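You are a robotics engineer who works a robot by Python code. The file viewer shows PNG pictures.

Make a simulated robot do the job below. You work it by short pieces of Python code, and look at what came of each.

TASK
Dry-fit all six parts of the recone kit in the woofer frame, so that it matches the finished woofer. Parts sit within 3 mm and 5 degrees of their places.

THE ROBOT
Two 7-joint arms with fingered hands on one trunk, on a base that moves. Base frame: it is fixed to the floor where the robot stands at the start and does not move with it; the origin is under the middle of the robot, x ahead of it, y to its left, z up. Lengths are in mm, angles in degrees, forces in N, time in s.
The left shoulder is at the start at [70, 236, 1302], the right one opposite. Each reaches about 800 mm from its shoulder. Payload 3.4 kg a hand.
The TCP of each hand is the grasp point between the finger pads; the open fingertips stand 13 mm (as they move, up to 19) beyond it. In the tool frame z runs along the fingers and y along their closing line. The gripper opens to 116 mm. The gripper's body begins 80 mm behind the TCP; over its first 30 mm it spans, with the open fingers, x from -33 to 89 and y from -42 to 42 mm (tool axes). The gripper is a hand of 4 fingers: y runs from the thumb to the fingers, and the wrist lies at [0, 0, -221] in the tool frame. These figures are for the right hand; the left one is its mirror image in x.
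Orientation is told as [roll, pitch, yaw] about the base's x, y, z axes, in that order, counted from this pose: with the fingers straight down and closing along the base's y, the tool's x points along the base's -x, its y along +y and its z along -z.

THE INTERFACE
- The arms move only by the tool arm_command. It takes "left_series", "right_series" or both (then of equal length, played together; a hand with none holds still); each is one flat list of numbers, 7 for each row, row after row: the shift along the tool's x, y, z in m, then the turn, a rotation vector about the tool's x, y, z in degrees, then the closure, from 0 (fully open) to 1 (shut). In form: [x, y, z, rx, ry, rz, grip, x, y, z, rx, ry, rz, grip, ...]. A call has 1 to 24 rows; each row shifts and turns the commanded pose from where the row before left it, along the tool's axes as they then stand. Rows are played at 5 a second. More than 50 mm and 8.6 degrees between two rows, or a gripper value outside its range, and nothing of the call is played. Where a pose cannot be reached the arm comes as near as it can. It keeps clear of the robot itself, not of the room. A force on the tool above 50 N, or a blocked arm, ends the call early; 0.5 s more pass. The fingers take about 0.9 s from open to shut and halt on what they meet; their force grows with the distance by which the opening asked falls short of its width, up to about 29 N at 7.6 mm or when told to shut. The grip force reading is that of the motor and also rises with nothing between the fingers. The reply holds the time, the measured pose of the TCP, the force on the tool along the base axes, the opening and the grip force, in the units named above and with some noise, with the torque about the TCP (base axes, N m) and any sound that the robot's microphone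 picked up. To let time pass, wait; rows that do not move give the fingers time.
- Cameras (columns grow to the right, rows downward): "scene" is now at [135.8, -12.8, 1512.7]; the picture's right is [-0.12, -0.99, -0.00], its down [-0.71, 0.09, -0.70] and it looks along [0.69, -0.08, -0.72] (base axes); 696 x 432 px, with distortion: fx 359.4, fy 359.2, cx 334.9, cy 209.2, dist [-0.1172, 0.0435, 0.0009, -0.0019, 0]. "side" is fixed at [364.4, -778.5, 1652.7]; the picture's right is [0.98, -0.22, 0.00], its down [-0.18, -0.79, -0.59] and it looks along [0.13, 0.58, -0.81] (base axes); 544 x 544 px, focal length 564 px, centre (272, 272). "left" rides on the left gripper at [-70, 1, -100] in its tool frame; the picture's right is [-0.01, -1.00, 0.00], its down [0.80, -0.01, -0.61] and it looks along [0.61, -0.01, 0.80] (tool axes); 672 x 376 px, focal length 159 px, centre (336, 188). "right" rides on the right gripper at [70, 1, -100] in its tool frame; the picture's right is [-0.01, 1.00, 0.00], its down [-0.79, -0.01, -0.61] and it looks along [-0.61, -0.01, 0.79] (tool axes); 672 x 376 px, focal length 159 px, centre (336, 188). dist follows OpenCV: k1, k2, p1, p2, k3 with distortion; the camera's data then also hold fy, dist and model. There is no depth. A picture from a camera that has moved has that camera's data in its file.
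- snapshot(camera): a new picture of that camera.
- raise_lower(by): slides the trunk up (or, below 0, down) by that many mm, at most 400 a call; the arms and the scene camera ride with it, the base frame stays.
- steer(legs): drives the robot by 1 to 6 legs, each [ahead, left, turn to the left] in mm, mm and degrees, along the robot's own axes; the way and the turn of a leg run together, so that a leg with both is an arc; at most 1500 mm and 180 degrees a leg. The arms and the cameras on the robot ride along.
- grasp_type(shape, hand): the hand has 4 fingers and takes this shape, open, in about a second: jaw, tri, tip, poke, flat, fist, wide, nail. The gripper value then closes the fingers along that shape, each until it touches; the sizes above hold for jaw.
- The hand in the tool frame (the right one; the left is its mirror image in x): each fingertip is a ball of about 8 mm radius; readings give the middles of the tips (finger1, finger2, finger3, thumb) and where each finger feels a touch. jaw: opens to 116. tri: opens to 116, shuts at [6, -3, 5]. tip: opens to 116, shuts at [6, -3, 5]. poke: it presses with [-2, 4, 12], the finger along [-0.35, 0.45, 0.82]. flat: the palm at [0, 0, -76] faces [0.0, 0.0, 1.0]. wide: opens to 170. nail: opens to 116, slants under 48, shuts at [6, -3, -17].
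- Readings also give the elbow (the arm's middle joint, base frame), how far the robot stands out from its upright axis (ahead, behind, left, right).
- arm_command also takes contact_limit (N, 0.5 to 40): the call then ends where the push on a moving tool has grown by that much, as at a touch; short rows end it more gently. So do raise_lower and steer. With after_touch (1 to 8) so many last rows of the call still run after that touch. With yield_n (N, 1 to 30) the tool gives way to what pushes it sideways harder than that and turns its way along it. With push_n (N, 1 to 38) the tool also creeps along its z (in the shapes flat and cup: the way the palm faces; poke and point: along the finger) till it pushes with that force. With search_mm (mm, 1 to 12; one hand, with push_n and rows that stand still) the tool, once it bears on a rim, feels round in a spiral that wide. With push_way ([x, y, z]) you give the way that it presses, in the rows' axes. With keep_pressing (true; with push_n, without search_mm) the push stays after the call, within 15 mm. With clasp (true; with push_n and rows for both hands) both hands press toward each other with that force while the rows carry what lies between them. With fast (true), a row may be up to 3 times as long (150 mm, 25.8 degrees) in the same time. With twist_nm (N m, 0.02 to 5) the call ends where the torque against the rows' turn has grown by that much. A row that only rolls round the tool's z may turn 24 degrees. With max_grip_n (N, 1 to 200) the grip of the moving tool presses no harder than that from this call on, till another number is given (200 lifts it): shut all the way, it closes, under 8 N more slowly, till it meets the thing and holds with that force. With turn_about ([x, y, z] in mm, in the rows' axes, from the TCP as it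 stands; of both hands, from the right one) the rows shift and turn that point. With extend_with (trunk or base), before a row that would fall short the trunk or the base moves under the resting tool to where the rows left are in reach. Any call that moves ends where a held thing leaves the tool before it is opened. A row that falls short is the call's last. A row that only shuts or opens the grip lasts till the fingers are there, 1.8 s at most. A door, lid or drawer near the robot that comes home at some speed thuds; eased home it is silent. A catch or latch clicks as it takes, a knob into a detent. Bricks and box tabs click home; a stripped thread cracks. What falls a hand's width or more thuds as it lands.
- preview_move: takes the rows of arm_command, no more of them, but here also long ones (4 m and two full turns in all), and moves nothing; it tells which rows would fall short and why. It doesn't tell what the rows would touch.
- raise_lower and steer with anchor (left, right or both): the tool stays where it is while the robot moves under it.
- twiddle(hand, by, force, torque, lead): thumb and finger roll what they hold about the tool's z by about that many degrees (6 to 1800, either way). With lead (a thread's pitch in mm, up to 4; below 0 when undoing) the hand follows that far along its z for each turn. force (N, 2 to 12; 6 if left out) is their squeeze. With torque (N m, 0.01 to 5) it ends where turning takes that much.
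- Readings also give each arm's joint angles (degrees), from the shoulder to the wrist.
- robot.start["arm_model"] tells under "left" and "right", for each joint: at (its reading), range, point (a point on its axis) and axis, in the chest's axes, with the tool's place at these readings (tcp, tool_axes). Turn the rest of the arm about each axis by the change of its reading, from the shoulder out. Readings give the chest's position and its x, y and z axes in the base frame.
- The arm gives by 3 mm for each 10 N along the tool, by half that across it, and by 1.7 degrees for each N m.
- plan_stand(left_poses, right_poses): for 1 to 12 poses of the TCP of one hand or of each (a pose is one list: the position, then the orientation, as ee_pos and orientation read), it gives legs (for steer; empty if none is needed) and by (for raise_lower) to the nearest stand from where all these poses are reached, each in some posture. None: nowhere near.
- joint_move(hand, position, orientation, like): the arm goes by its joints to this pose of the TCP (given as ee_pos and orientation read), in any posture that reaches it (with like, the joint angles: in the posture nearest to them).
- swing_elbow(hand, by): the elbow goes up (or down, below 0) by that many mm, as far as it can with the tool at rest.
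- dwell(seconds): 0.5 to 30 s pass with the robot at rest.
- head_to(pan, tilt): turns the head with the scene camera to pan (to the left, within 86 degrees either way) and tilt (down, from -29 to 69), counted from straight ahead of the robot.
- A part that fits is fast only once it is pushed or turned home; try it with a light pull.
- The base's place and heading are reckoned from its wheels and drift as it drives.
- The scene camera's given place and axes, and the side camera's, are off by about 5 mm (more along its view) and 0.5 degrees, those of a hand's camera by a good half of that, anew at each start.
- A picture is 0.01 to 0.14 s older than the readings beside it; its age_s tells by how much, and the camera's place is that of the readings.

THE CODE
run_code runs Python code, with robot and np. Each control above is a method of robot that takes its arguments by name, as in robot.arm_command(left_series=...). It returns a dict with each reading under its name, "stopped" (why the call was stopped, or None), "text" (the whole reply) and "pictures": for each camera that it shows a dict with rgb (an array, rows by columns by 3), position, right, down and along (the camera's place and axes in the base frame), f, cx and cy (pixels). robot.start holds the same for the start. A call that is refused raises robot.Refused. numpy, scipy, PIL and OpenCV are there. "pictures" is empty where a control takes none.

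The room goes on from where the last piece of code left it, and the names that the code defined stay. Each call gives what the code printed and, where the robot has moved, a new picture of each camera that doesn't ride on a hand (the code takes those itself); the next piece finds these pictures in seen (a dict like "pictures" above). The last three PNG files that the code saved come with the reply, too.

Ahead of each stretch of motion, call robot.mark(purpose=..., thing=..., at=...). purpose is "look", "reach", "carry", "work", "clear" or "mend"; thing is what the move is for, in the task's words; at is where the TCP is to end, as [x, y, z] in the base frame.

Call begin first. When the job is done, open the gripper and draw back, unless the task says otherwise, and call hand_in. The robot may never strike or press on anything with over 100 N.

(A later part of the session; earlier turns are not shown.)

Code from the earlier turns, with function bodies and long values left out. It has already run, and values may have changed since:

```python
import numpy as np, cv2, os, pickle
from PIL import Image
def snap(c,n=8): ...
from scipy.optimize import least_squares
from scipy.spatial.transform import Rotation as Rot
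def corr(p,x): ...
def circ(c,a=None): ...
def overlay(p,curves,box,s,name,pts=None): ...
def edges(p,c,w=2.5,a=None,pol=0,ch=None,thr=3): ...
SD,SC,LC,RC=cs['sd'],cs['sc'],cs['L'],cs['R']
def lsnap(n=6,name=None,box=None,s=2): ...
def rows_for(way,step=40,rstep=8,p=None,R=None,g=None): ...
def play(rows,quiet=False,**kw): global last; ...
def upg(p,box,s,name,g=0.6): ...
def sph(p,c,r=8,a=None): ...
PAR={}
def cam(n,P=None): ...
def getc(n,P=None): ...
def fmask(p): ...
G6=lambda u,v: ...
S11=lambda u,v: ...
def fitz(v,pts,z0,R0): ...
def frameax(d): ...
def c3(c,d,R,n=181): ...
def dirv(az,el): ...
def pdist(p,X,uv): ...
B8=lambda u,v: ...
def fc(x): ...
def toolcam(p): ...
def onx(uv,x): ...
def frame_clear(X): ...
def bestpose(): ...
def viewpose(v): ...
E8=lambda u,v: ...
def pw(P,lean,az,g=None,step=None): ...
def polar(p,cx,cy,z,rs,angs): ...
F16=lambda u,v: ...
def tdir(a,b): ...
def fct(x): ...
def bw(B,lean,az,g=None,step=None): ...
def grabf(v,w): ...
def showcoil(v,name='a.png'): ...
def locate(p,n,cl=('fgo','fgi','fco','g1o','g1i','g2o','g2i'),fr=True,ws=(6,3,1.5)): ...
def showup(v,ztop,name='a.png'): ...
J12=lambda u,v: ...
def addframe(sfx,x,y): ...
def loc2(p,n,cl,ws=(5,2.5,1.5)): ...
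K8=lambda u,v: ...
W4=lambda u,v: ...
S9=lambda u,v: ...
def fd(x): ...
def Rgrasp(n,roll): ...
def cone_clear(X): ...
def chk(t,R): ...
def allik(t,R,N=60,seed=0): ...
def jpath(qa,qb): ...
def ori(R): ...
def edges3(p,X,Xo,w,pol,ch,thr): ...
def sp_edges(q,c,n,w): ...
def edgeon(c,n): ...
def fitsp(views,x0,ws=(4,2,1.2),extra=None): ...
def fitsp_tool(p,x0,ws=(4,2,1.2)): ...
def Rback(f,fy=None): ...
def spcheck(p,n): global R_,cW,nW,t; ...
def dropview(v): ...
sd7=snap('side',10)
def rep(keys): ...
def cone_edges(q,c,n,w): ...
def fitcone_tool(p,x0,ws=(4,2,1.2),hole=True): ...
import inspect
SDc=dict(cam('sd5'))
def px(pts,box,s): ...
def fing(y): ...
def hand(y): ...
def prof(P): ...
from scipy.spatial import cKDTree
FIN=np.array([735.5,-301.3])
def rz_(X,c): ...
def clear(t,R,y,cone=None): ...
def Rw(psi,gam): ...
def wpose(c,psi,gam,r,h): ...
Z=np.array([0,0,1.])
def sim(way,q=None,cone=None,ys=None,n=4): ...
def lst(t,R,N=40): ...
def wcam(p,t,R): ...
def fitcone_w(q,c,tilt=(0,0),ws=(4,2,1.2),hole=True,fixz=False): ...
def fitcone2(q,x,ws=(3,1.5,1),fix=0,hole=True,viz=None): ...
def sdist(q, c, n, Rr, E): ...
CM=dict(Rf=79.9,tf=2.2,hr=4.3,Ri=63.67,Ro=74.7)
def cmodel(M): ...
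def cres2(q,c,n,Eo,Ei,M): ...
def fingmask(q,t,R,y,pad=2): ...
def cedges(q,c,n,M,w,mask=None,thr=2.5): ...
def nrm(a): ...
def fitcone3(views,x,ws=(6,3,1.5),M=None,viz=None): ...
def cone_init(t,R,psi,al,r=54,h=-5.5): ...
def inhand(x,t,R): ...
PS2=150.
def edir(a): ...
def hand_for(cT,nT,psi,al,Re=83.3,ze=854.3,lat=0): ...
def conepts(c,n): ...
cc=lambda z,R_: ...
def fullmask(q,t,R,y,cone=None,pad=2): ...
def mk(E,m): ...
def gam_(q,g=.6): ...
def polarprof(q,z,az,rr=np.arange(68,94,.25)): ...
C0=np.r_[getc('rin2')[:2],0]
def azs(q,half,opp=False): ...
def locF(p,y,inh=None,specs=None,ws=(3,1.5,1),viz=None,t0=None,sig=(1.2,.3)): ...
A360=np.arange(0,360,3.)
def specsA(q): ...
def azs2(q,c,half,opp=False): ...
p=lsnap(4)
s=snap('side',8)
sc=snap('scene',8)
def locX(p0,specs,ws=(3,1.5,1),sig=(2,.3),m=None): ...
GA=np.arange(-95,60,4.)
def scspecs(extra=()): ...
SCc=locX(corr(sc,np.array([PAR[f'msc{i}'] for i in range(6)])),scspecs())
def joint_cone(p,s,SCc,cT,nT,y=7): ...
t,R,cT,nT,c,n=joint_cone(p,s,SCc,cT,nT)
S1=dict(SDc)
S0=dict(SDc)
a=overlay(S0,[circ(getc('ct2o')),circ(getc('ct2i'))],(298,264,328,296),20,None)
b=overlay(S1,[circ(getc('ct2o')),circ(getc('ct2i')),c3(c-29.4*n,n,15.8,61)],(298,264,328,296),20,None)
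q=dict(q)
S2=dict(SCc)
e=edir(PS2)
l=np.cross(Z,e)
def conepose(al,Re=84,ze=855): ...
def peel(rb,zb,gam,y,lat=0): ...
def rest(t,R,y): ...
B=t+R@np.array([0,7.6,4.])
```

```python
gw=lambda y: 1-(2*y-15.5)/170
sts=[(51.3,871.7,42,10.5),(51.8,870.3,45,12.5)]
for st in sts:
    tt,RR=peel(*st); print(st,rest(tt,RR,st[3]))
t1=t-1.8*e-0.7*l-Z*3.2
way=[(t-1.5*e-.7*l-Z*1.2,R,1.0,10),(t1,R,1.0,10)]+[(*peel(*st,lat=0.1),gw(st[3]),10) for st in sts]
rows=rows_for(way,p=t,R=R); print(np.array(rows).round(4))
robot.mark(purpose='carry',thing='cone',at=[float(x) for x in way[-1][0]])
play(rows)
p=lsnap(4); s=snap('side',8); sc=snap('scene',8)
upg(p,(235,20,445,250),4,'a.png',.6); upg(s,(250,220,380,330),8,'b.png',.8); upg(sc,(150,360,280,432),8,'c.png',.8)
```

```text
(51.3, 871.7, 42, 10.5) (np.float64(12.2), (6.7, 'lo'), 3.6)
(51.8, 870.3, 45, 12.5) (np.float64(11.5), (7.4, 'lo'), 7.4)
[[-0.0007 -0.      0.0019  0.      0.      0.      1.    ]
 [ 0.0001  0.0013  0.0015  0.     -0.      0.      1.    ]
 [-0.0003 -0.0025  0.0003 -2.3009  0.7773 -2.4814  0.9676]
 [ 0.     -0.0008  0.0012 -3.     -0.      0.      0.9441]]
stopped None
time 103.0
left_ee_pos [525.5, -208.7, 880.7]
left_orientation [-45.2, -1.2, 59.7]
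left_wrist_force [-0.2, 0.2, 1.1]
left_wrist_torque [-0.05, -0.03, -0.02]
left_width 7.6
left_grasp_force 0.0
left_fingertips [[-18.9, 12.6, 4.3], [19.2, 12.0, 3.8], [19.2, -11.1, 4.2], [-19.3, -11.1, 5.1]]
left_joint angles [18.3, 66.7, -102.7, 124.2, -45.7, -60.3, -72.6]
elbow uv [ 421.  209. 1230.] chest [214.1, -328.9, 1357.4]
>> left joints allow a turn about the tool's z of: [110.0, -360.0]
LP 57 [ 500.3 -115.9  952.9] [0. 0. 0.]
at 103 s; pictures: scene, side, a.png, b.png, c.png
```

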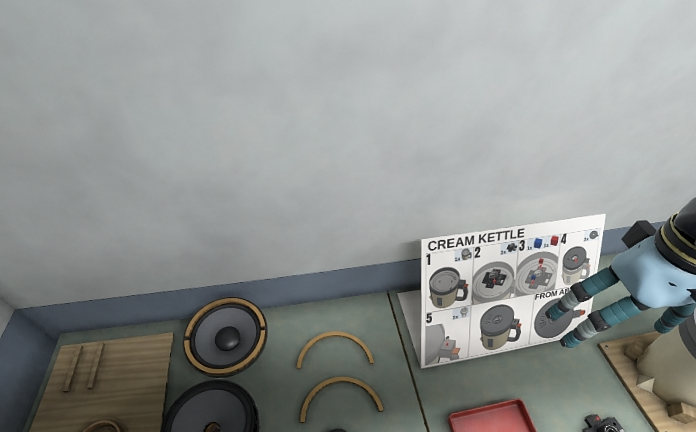

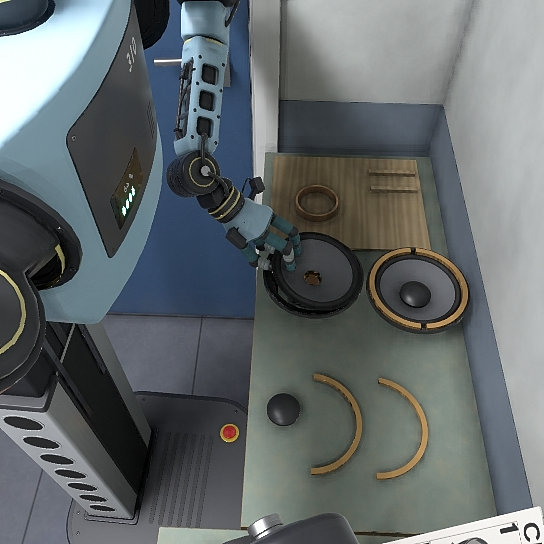

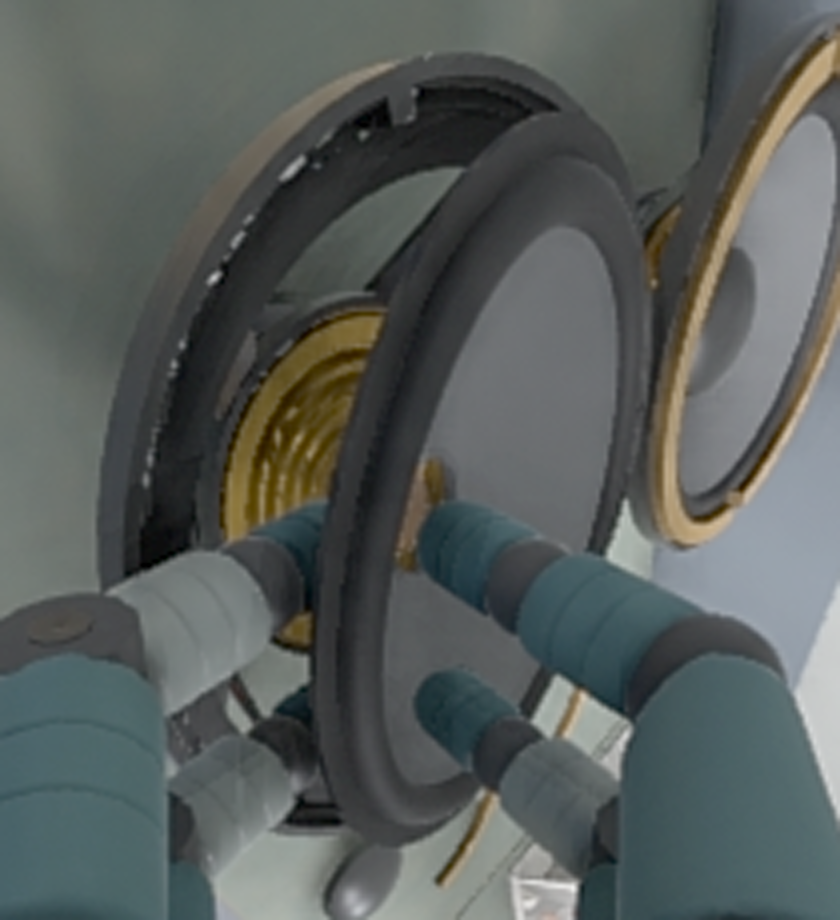

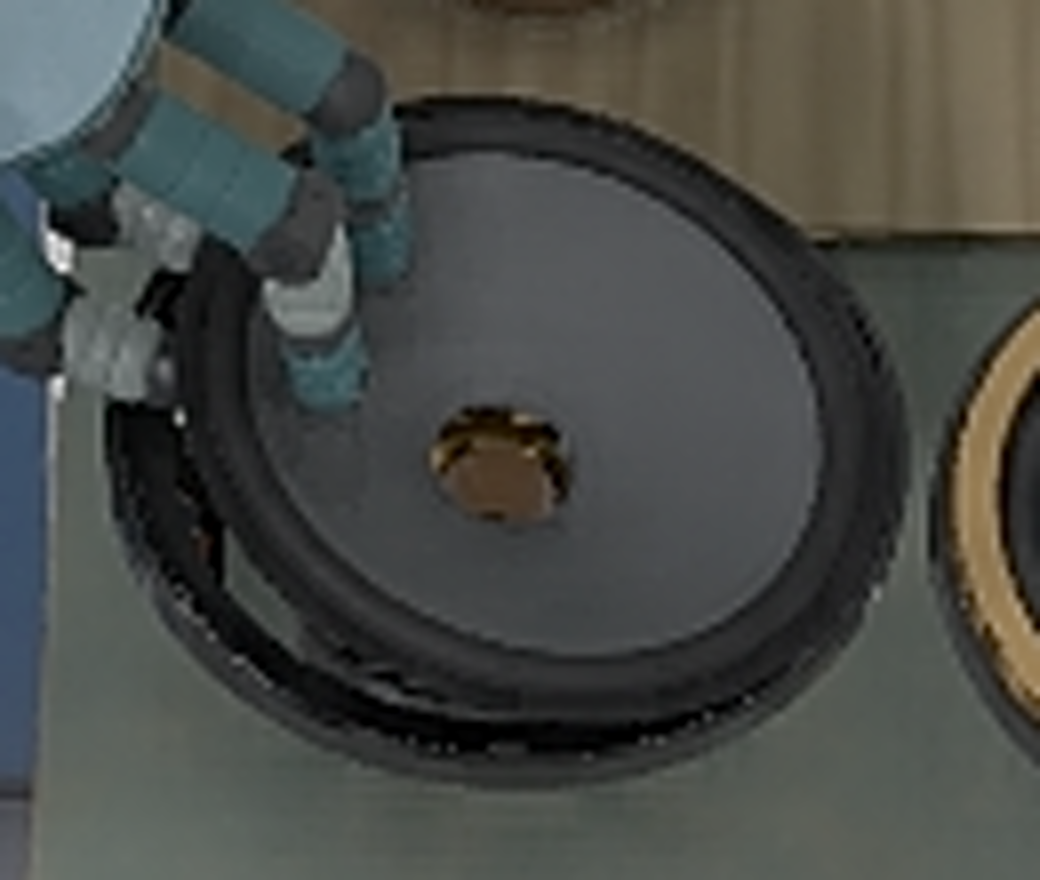

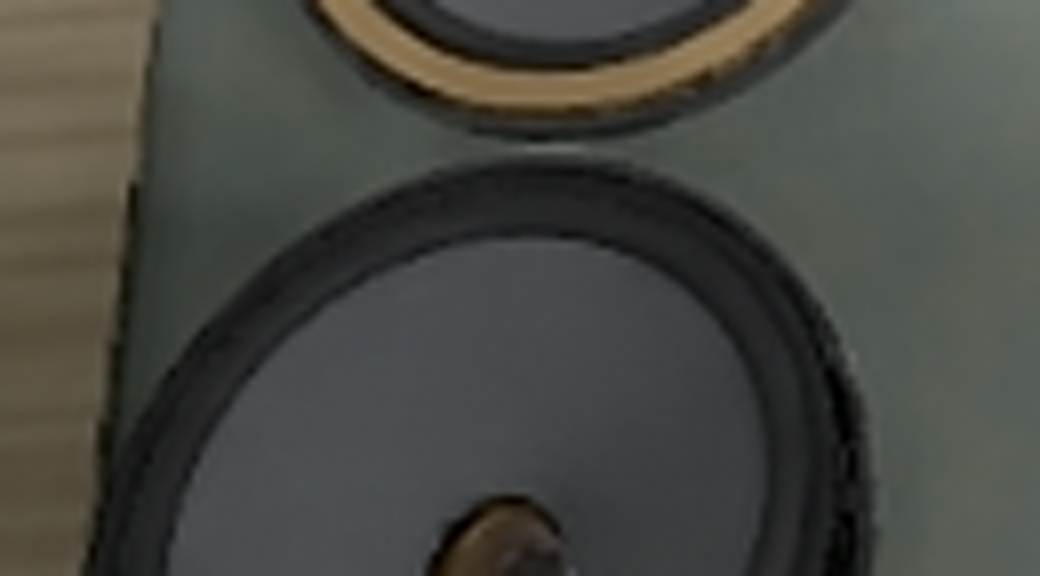

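```python
SCc=locX(corr(sc,np.array([PAR[f'msc{i}'] for i in range(6)])),scspecs())
t,R=bestpose(); c,n=conepose(11.5)
t,R,cT,nT,c,n=joint_cone(p,s,SCc,R.T@(c-t),R.T@n,y=12)
B=t+R@np.array([0,12.3,4.]); print('lower ball now',((B-C0)@e).round(2),((B-C0)@l).round(2),B[2].round(2),clear(t,R,12.3,(c,n)),ori(R))
tb,Rb=bestpose(); B=tb+Rb@np.array([0,12.3,4.]); print('by readings',((B-C0)@e).round(2),((B-C0)@l).round(2),B[2].round(2)); ck=tb+Rb@cT-32.2*(Rb@nT)-C0; print('neck by readings',ck@e,ck@l,ck[2])
S1=dict(SDc); S1['rgb']=gam_(s,.8)['rgb'].astype(np.uint8)
a=overlay(S1,[circ(getc('ct2o')),circ(getc('ct2i')),c3(c-29.4*n,n,15.8,61)],(298,264,328,296),20,None)
S2=dict(SCc); S2['rgb']=gam_(sc,.7)['rgb'].astype(np.uint8)
b=overlay(S2,[circ(getc('ct2o')),circ(getc('ct2i')),c3(c-29.4*n,n,15.8,61)],(196,400,230,432),20,None)
Image.fromarray(np.hstack([a,b])).save('a.png')
q=wcam(p,t,R); q['rgb']=gam_(q,.6)['rgb'].astype(np.uint8)
overlay(q,[circ(getc('ct2o')),circ(getc('ct2i')),c3(c-29.4*n,n,15.8,61),c3(c-32.2*n,n,15.8,61)],(315,120,365,170),18,'b.png');
```

```text
locX [ 0.28  0.06 -0.23 -0.01  0.    0.07  0.07 -0.02  0.01  0.02  0.06 -0.29] [(118, 0.09), (120, 0.08), (53, 0.08), (39, 0.05), (39, 0.07), (28, 0.07)]
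loc [-0.04 -0.35  2.41 -0.83  0.4   0.37] [0.22 0.13 0.16 0.18 0.09 0.1 ] [(88, 12, 0.03, 0.14), (73, 16, -0.79, 0.79), (46, 29, 0.24, 0.24), (83, 65, 0.39, 0.39), (64, 74, -0.11, 0.33)]
cone [ 571.39 -235.41  874.61   10.76   -5.89] res 0.12 [(82, 106)]
in hand c [ -0.43 -29.92  42.8 ] n [-0.0108 -0.8431 -0.5376] angle 32.52 pinch r,h 48.8 -4.37 tilt 12.2
hand-cam neck [ -2.16   2.05 843.14]
joint [ 572.36 -237.17  873.06   10.45   -5.89    0.14    0.07] [0.28 0.34 0.69 0.36 0.26 0.12 0.13] [61, 48]
neck along,lat,z 1.02 0.26 841.56 far edge -83.31 0.21 855.63 alpha 11.93 roll -0.16
lower ball now 51.65 0.7 870.37 {'frame': (7.0, 'lo'), 'fin': (120.4, 'up'), 'ring': (165.5, 'lo'), 'z': 861.8, 'v': 39, 'u': 588, 'cone lo/up': (0.2, 6.1)} [-45.27442193758733, -0.33888447113062226, 60.11796660065686]
by readings 53.52 -0.89 869.52
neck by readings 3.0846271775160257 -1.3800600983419233 840.6895578131475
at 103 s; pictures: a.png, b.png
```

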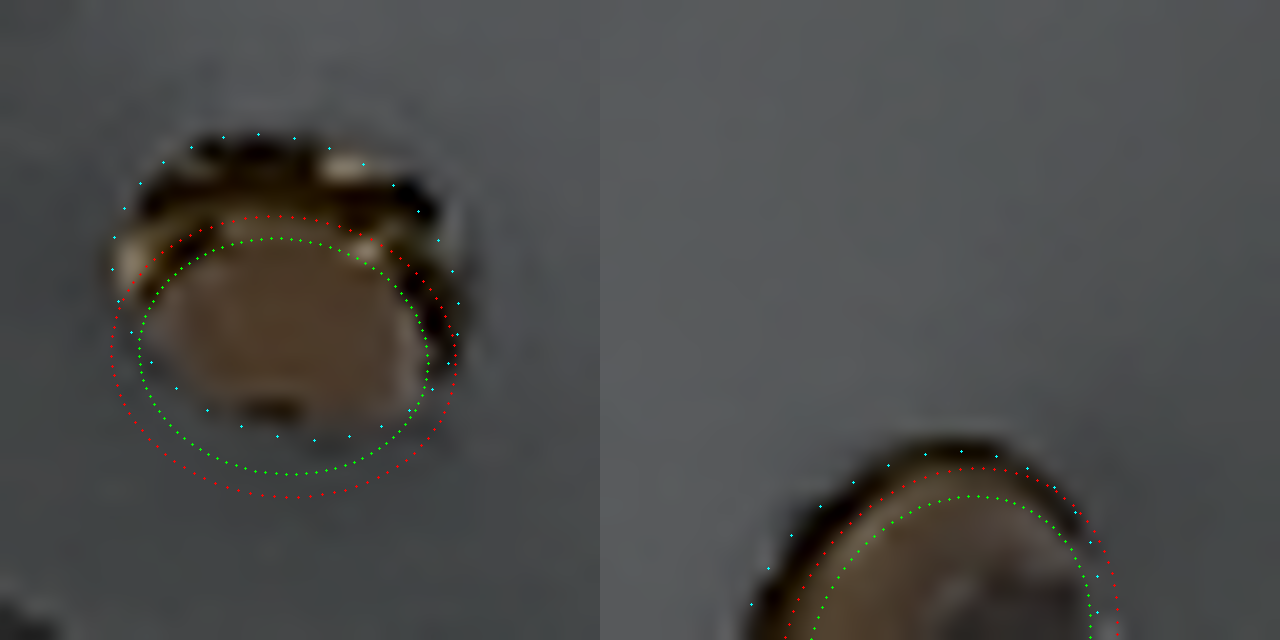

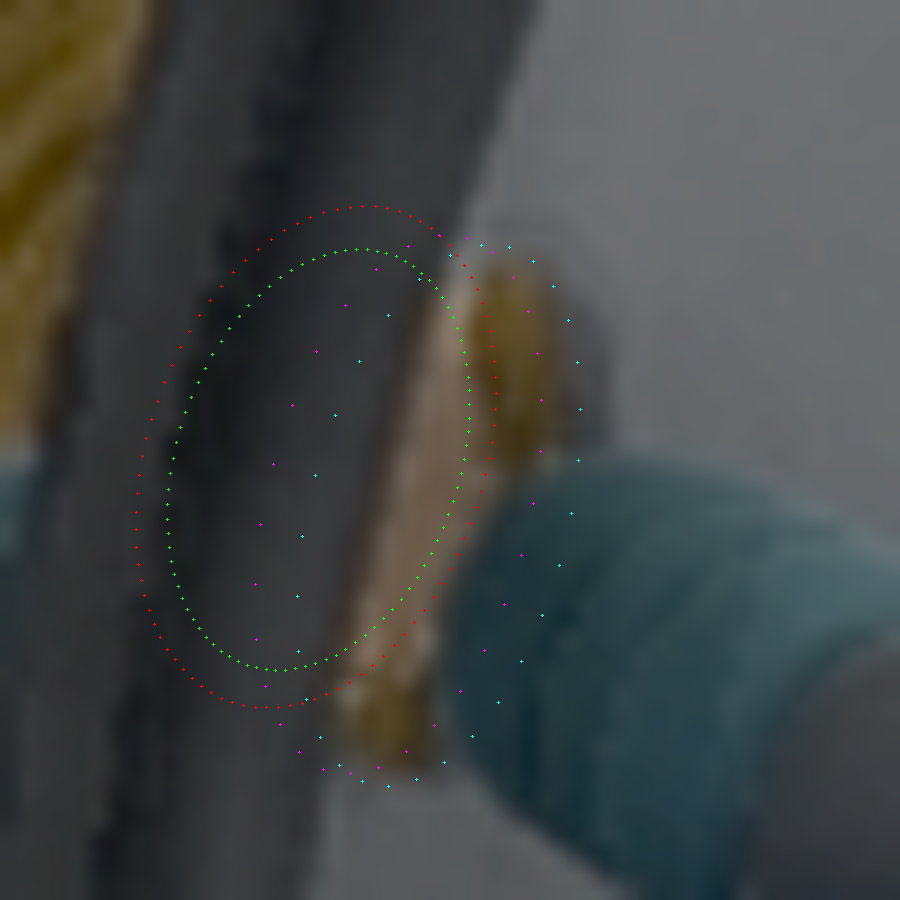

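```python
tb,Rb=bestpose(); tcur=(t+tb)/2; Rcur=Rb@Rot.from_rotvec(Rot.from_matrix(Rb.T@R).as_rotvec()*.5).as_matrix()
B=tcur+Rcur@np.array([0,12.3,4.3]); lat0=(B-C0)@l-0.15; print((B-C0)@e,lat0,B[2])
sts=[(53.3,868.3,47.5,13.5),(54.3,866.5,50,15),(55.8,864.8,52.5,16.5),(58,863.3,55,18),(61,862.2,57,18)]
way=[(*peel(*st,lat=lat0),gw(st[3]),10) for st in sts]
rows=rows_for(way,p=tcur,R=Rcur); print(np.array(rows).round(4))
print(robot.preview_move(left_series=[float(x) for r_ in rows for x in r_])['text'])
robot.mark(purpose='carry',thing='cone',at=[float(x) for x in way[-1][0]])
play(rows)
p=lsnap(4); s=snap('side',8); sc=snap('scene',8)
upg(p,(235,20,445,250),4,'a.png',.6); upg(s,(250,220,380,330),8,'b.png',.8); upg(sc,(150,360,280,432),8,'c.png',.8)
```

```text
52.37244177306163 -0.24723195021278077 869.7343590431773
[[-0.0003  0.0003  0.001  -2.7428  0.5288 -0.6035  0.9324]
 [-0.      0.0003  0.0013 -2.5     0.      0.      0.9147]
 [-0.      0.0006  0.0011 -2.5     0.     -0.      0.8971]
 [-0.      0.001   0.0006 -2.5    -0.     -0.      0.8794]
 [-0.      0.0029 -0.0002 -2.      0.     -0.      0.8794]]
every row is in reach
left fingertips at the last pose, as now bent (base frame): [[528.0, -189.0, 865.0], [509.0, -222.0, 864.0], [526.0, -231.0, 877.0], [545.0, -199.0, 876.0]]
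stopped None
time 104.6
left_ee_pos [526.0, -208.5, 874.7]
left_orientation [-33.1, -0.1, 59.7]
left_wrist_force [-1.1, -1.0, 0.0]
left_wrist_torque [-0.01, 0.02, -0.01]
left_width 21.9
left_grasp_force 0.1
left_fingertips [[-18.6, 17.8, 5.9], [18.6, 18.8, 4.0], [18.8, -18.2, 4.8], [-18.9, -18.6, 5.5]]
left_joint angles [23.9, 68.3, -101.0, 128.1, -23.4, -56.1, -85.1]
elbow uv [ 431.  210. 1238.] chest [214.4, -329.1, 1357.4]
>> left joints allow a turn about the tool's z of: [110.0, -360.0]
LP 58 [ 513.8 -122.7  958.8] [0. 0. 0.]
at 105 s; pictures: scene, side, a.png, b.png, c.png
```

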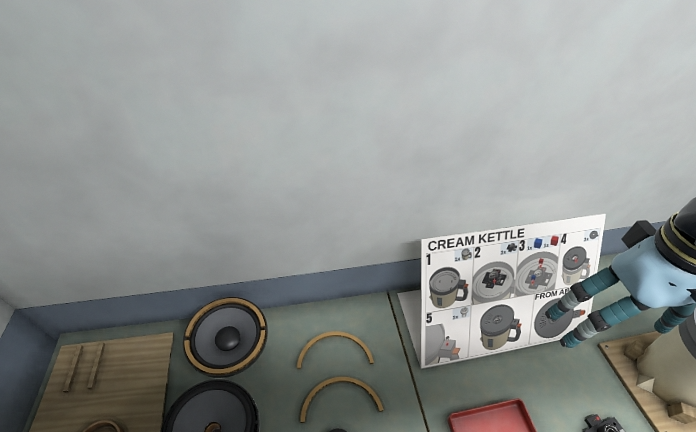

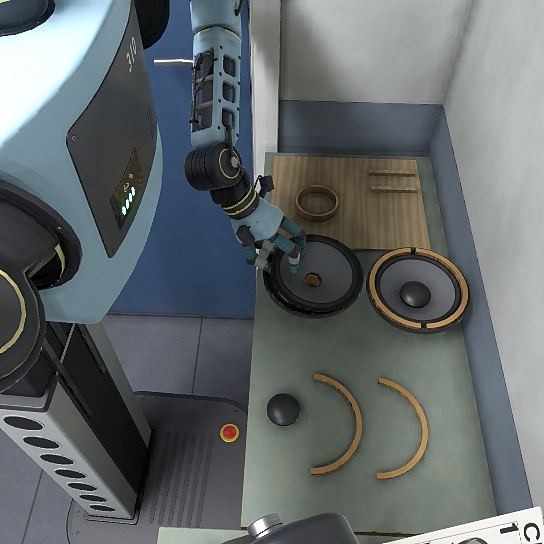

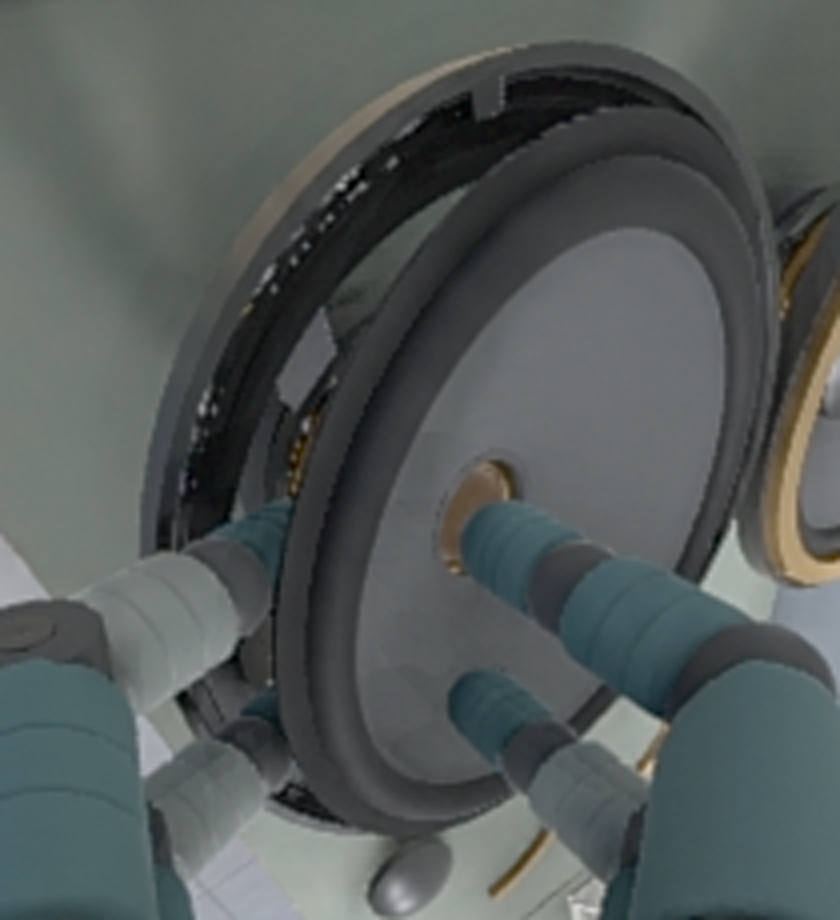

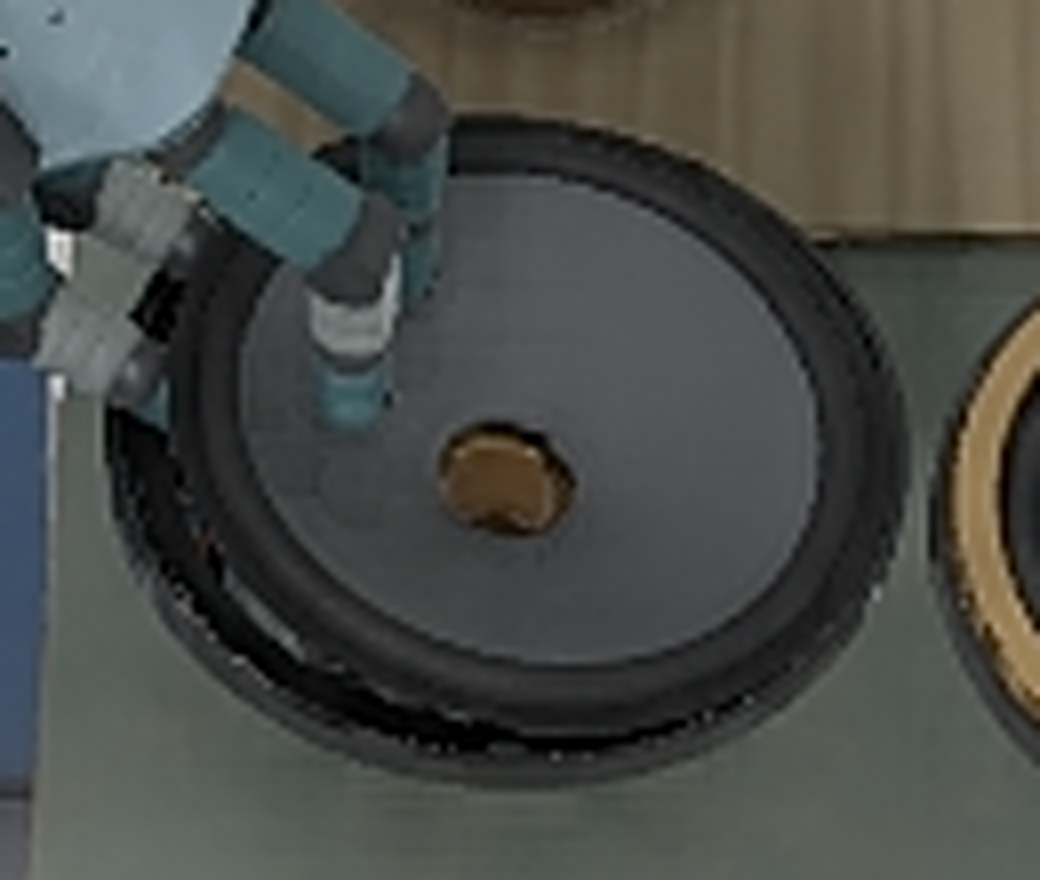

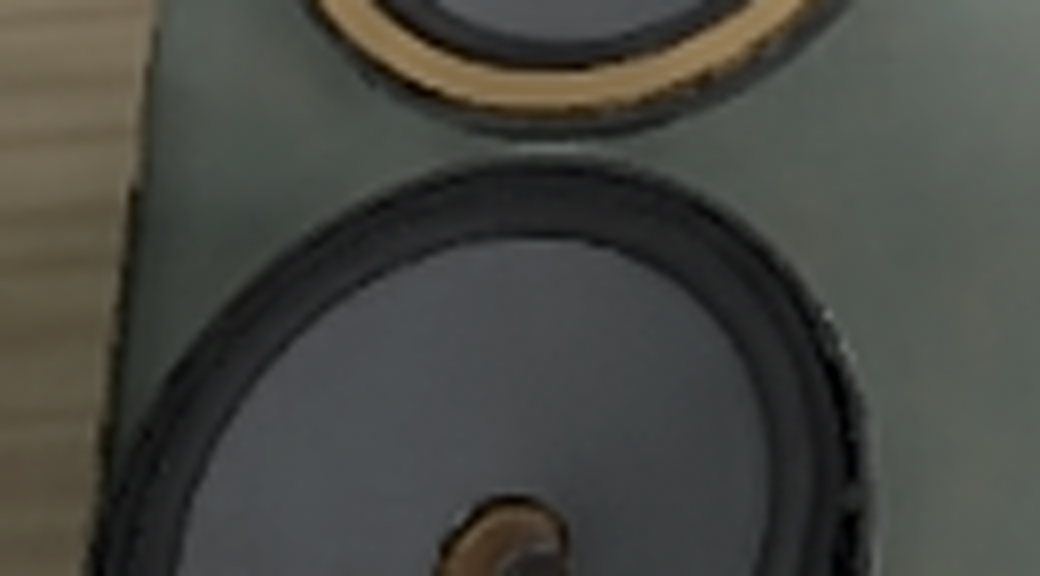

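```python
SCc=locX(corr(sc,np.array([PAR[f'msc{i}'] for i in range(6)])),scspecs())
t,R=bestpose(); c,n=conepose(8)
t,R,cT,nT,c,n=joint_cone(p,s,SCc,R.T@(c-t),R.T@n,y=18.3)
B=t+R@np.array([0,18.3,4.3]); print('lower ball now',((B-C0)@e).round(2),((B-C0)@l).round(2),B[2].round(2),clear(t,R,18.3,(c,n)),ori(R))
tb,Rb=bestpose(); B=tb+Rb@np.array([0,18.3,4.3]); print('by readings',((B-C0)@e).round(2),((B-C0)@l).round(2),B[2].round(2))
S1=dict(SDc); S1['rgb']=gam_(s,.8)['rgb'].astype(np.uint8)
a=overlay(S1,[circ(getc('ct2o')),circ(getc('ct2i')),c3(c-29.4*n,n,15.8,61)],(298,264,328,296),20,None)
S2=dict(SCc); S2['rgb']=gam_(sc,.7)['rgb'].astype(np.uint8)
b=overlay(S2,[circ(getc('ct2o')),circ(getc('ct2i')),c3(c-29.4*n,n,15.8,61)],(196,400,230,432),20,None)
Image.fromarray(np.hstack([a,b])).save('a.png')
upg(p,(330,120,380,170),18,'b.png',.6)
```

```text
locX [ 0.06 -0.09 -0.05  0.02  0.01  0.09  0.06 -0.03  0.02  0.02  0.08 -0.34] [(118, 0.06), (120, 0.07), (53, 0.08), (39, 0.02), (39, 0.03), (28, 0.13)]
loc [-0.98  0.08  2.38 -0.47  0.45  0.34] [0.21 0.14 0.24 0.17 0.1  0.08] [(88, 16, 0.02, 0.08), (73, 21, -0.81, 0.81), (46, 7, 0.59, 0.59), (83, 65, 0.42, 0.42), (64, 74, -0.09, 0.32)]
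cone [ 570.61 -235.19  869.57    7.14   -4.07] res 0.15 [(82, 116)]
in hand c [ -0.62 -39.67  34.9 ] n [ 0.0076 -0.6574 -0.7535] angle 48.9 pinch r,h 50.21 -2.79 tilt 8.2
hand-cam neck [ -0.94   1.29 837.7 ]
joint [ 571.57 -236.83  867.84    6.83   -4.06    0.13    0.06] [0.28 0.34 0.71 0.38 0.26 0.12 0.13] [62, 47]
neck along,lat,z -0.34 0.21 835.95 far edge -83.48 0.24 855.88 alpha 7.92 roll 0.09
lower ball now 60.52 0.95 862.04 {'frame': (3.6, 'lo'), 'fin': (115.0, 'up'), 'ring': (163.1, 'lo'), 'z': 853.6, 'v': 37, 'u': 593, 'cone lo/up': (0.1, 11.6)} [-32.90681653994642, 0.49528405261889114, 60.021383613171714]
by readings 61.25 -0.63 861.36
at 105 s; pictures: a.png, b.png
```

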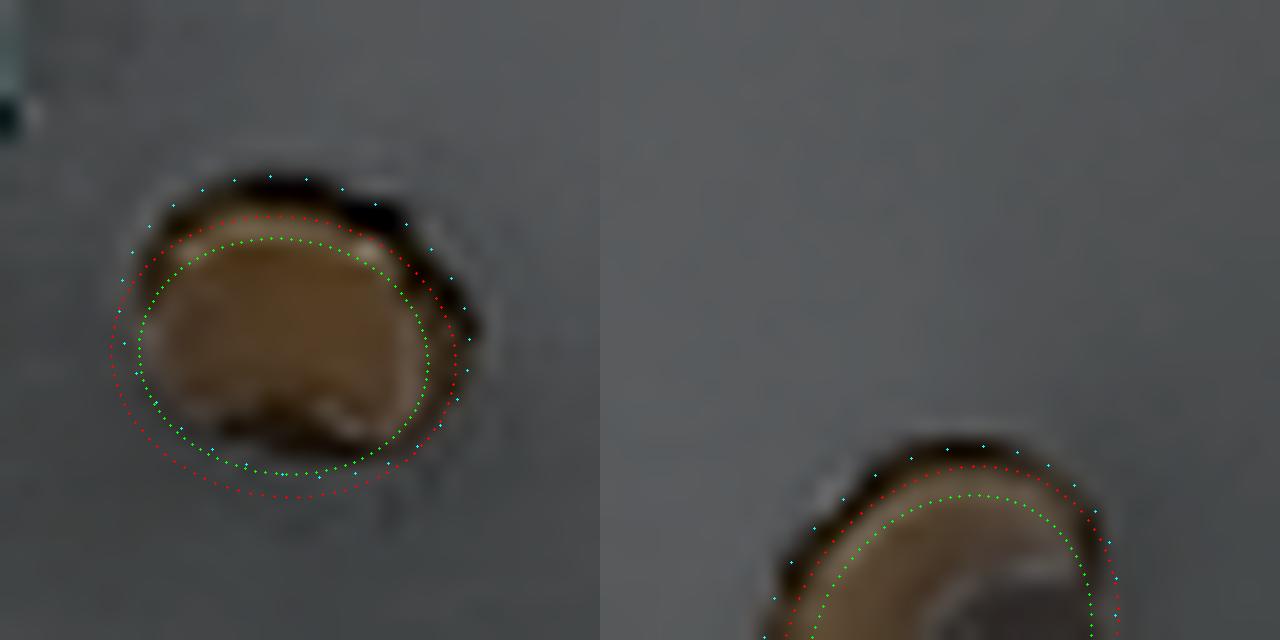

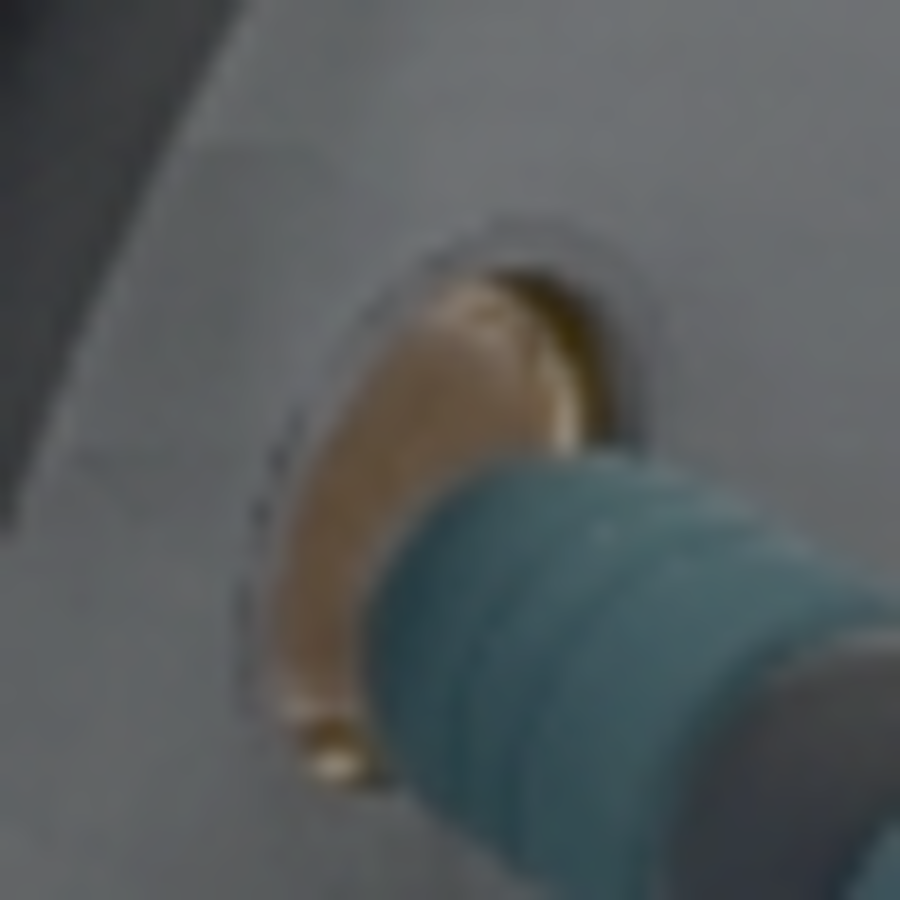

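```python
tb,Rb=bestpose(); tcur=(t+tb)/2; Rcur=Rb
B=tcur+Rcur@np.array([0,18.3,4.3]); lat0=(B-C0)@l; print((B-C0)@e,lat0,B[2])
sts=[(61.8,860.3,58,18.3),(65,861,60,18.3),(69,862.8,62,18.3),(73,865.2,63,18.3),(77,867.6,63,18.3),(81,869.2,63,18.3),(86,870.2,63,18.3),(92,872,63,18.3)]
for st in sts:
    tt,RR=peel(*st); print(st,rest(tt,RR,st[3]))
way=[(*peel(*st,lat=lat0),None,10) for st in sts]
rows=rows_for(way,p=tcur,R=Rcur)
pv=robot.preview_move(left_series=[float(x) for r_ in rows for x in r_])['text']; print(pv)
assert pv.startswith('every row')
robot.mark(purpose='clear',thing='cone',at=[float(x) for x in way[-1][0]])
play(rows)
p=lsnap(4); s=snap('side',8); sc=snap('scene',8)
upg(p,(235,20,475,270),4,'a.png',.6); upg(s,(250,220,380,330),8,'b.png',.8); upg(sc,(150,360,280,432),8,'c.png',.8)
```

```text
60.868933499756416 0.048580336129416785 861.6834043704182
(61.8, 860.3, 58, 18.3) (np.float64(7.2), (1.6, 'lo'), 11.0)
(65, 861, 60, 18.3) (np.float64(6.9), (0.9, 'lo'), 9.8)
(69, 862.8, 62, 18.3) (np.float64(6.8), (0.9, 'lo'), 8.6)
(73, 865.2, 63, 18.3) (np.float64(6.8), (1.9, 'lo'), 7.9)
(77, 867.6, 63, 18.3) (np.float64(6.7), (1.7, 'lo'), 6.3)
(81, 869.2, 63, 18.3) (0, (1.4, 'lo'), 19.6)
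(86, 870.2, 63, 18.3) (0, (2.1, 'lo'), 19.2)
(92, 872, 63, 18.3) (0, (5.3, 'lo'), 19.9)
every row is in reach
left fingertips at the last pose, as now bent (base frame): [[497.0, -171.0, 871.0], [477.0, -203.0, 871.0], [506.0, -220.0, 888.0], [526.0, -187.0, 887.0]]
stopped None
time 106.6
left_ee_pos [501.2, -193.9, 883.6]
left_orientation [-27.2, -0.1, 60.0]
left_wrist_force [-0.4, 0.3, -0.2]
left_wrist_torque [0.03, -0.02, -0.02]
left_width 22.0
left_grasp_force 0.0
left_fingertips [[-18.6, 17.8, 5.9], [18.6, 18.8, 4.0], [18.8, -18.2, 4.8], [-18.9, -18.6, 5.5]]
left_joint angles [24.0, 71.7, -101.9, 133.1, -17.0, -57.6, -89.1]
elbow uv [ 429.  218. 1250.] chest [214.2, -329.0, 1357.4]
>> left joints allow a turn about the tool's z of: [100.0, -360.0]
LP 59 [ 495.6 -110.7  971.5] [0. 0. 0.]
at 107 s; pictures: scene, side, a.png, b.png, c.png
```

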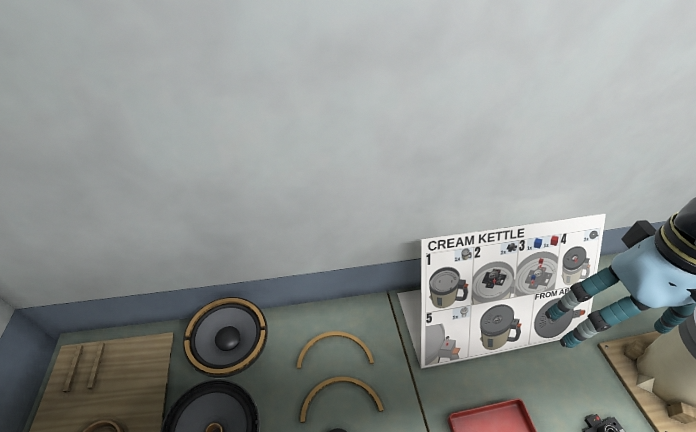

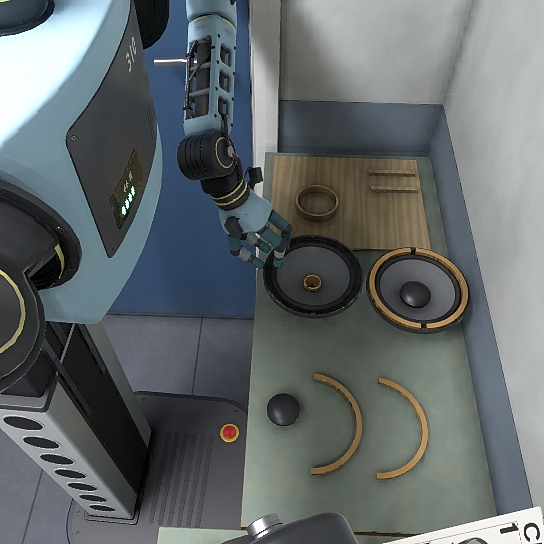

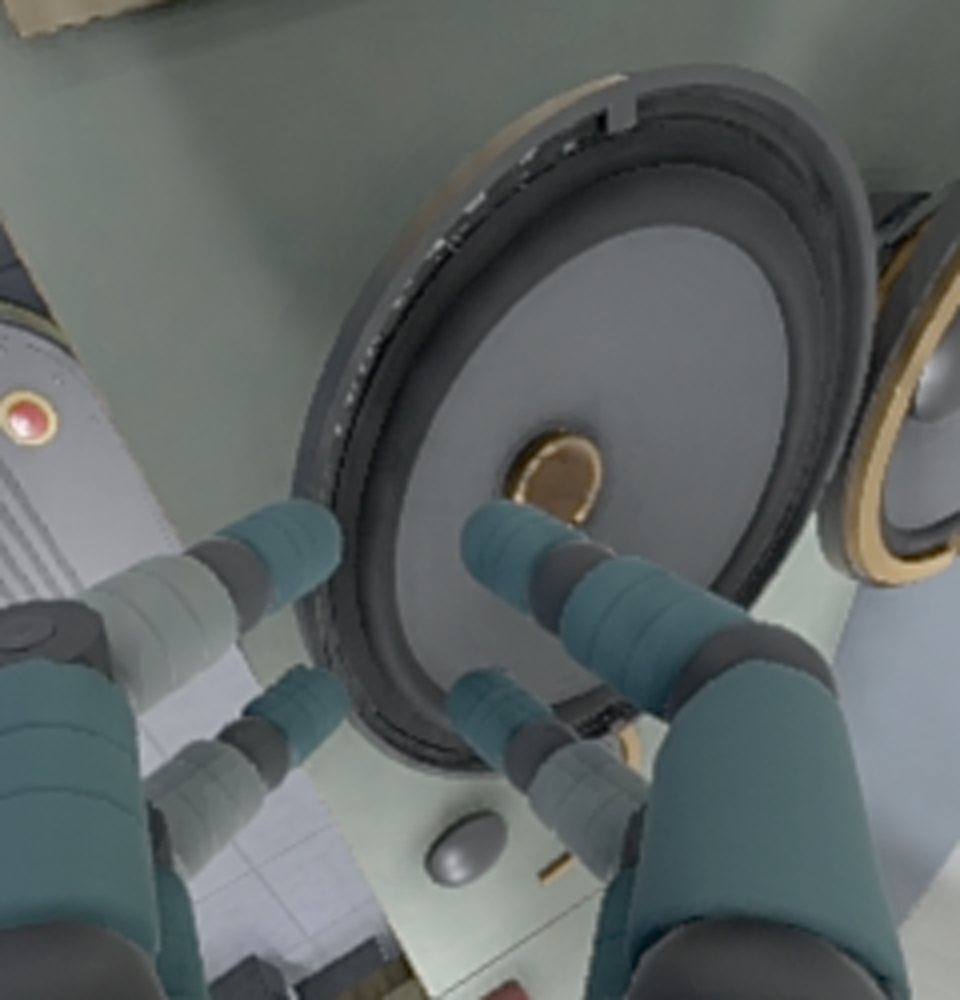

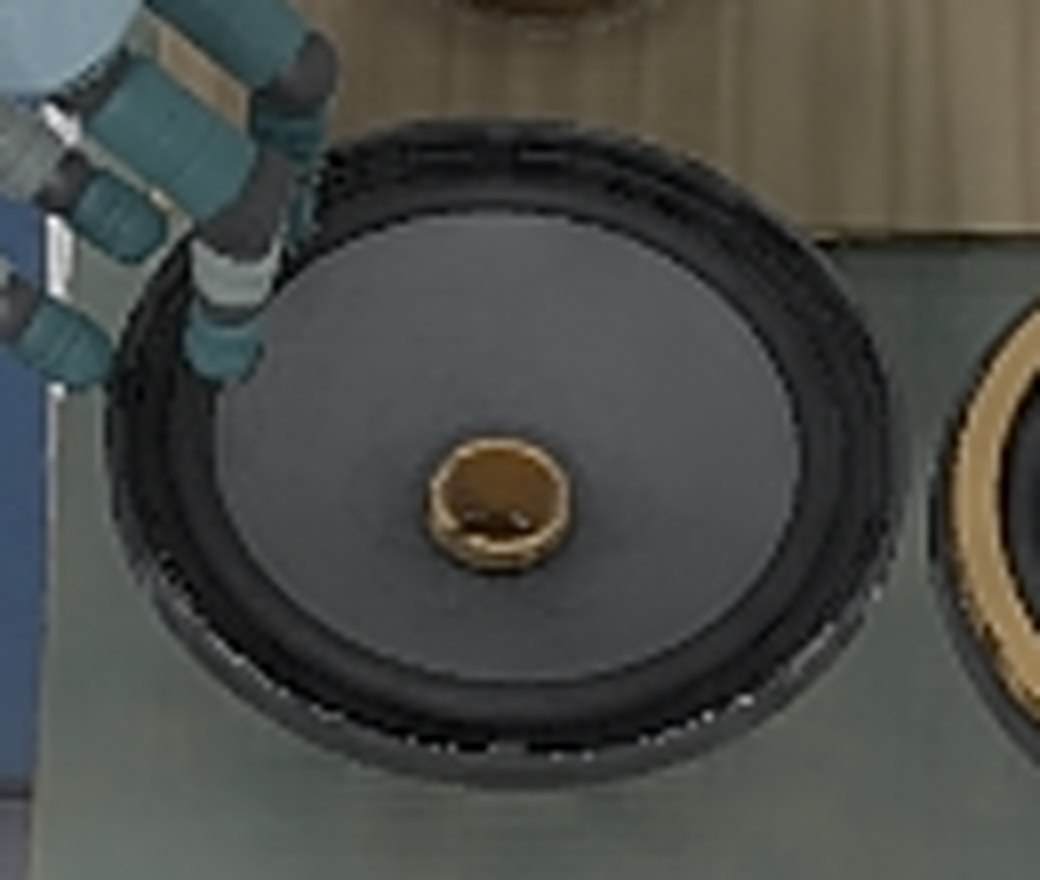

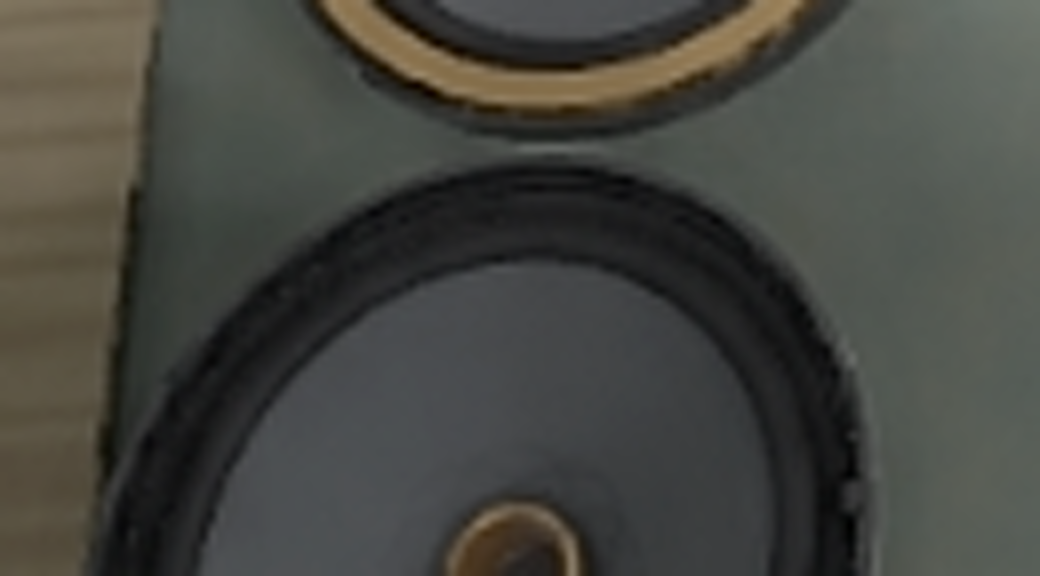

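```python
SCc=locX(corr(sc,np.array([PAR[f'msc{i}'] for i in range(6)])),scspecs())
t,R=bestpose()
t,R,cT,nT,c,n=joint_cone(p,s,SCc,R.T@(C0+Z*855.3-t),R.T@Z,y=18.3); print(c-C0)
sd8=s; sc8=sc
S1=dict(SDc); S1['rgb']=s['rgb']
upg(s,(255,385,315,435),16,'a.png',.7)
upg(s,(385,268,445,318),16,'b.png',.7)
upg(p,(330,205,380,255),16,'c.png',.7)
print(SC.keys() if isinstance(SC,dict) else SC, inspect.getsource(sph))
```

```text
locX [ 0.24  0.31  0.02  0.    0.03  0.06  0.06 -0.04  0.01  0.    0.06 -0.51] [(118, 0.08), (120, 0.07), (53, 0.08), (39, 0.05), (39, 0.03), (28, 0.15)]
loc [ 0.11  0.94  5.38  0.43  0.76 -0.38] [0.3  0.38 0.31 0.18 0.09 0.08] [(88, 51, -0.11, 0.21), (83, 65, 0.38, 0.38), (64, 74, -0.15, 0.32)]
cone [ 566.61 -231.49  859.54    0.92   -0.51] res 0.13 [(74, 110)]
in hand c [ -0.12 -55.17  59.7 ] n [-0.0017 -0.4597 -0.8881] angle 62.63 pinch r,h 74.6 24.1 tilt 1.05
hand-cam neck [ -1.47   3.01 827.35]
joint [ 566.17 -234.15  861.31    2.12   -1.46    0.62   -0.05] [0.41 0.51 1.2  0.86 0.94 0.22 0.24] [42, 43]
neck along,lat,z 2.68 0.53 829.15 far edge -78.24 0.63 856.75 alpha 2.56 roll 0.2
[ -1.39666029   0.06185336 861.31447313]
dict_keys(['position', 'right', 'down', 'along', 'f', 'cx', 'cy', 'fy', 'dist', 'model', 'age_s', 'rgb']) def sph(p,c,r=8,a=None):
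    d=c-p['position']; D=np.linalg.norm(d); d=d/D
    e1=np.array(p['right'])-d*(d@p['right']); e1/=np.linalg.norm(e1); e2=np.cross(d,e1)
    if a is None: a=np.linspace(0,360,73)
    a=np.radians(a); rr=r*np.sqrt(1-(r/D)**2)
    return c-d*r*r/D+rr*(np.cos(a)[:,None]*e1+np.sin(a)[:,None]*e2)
at 107 s; pictures: a.png, b.png, c.png
```

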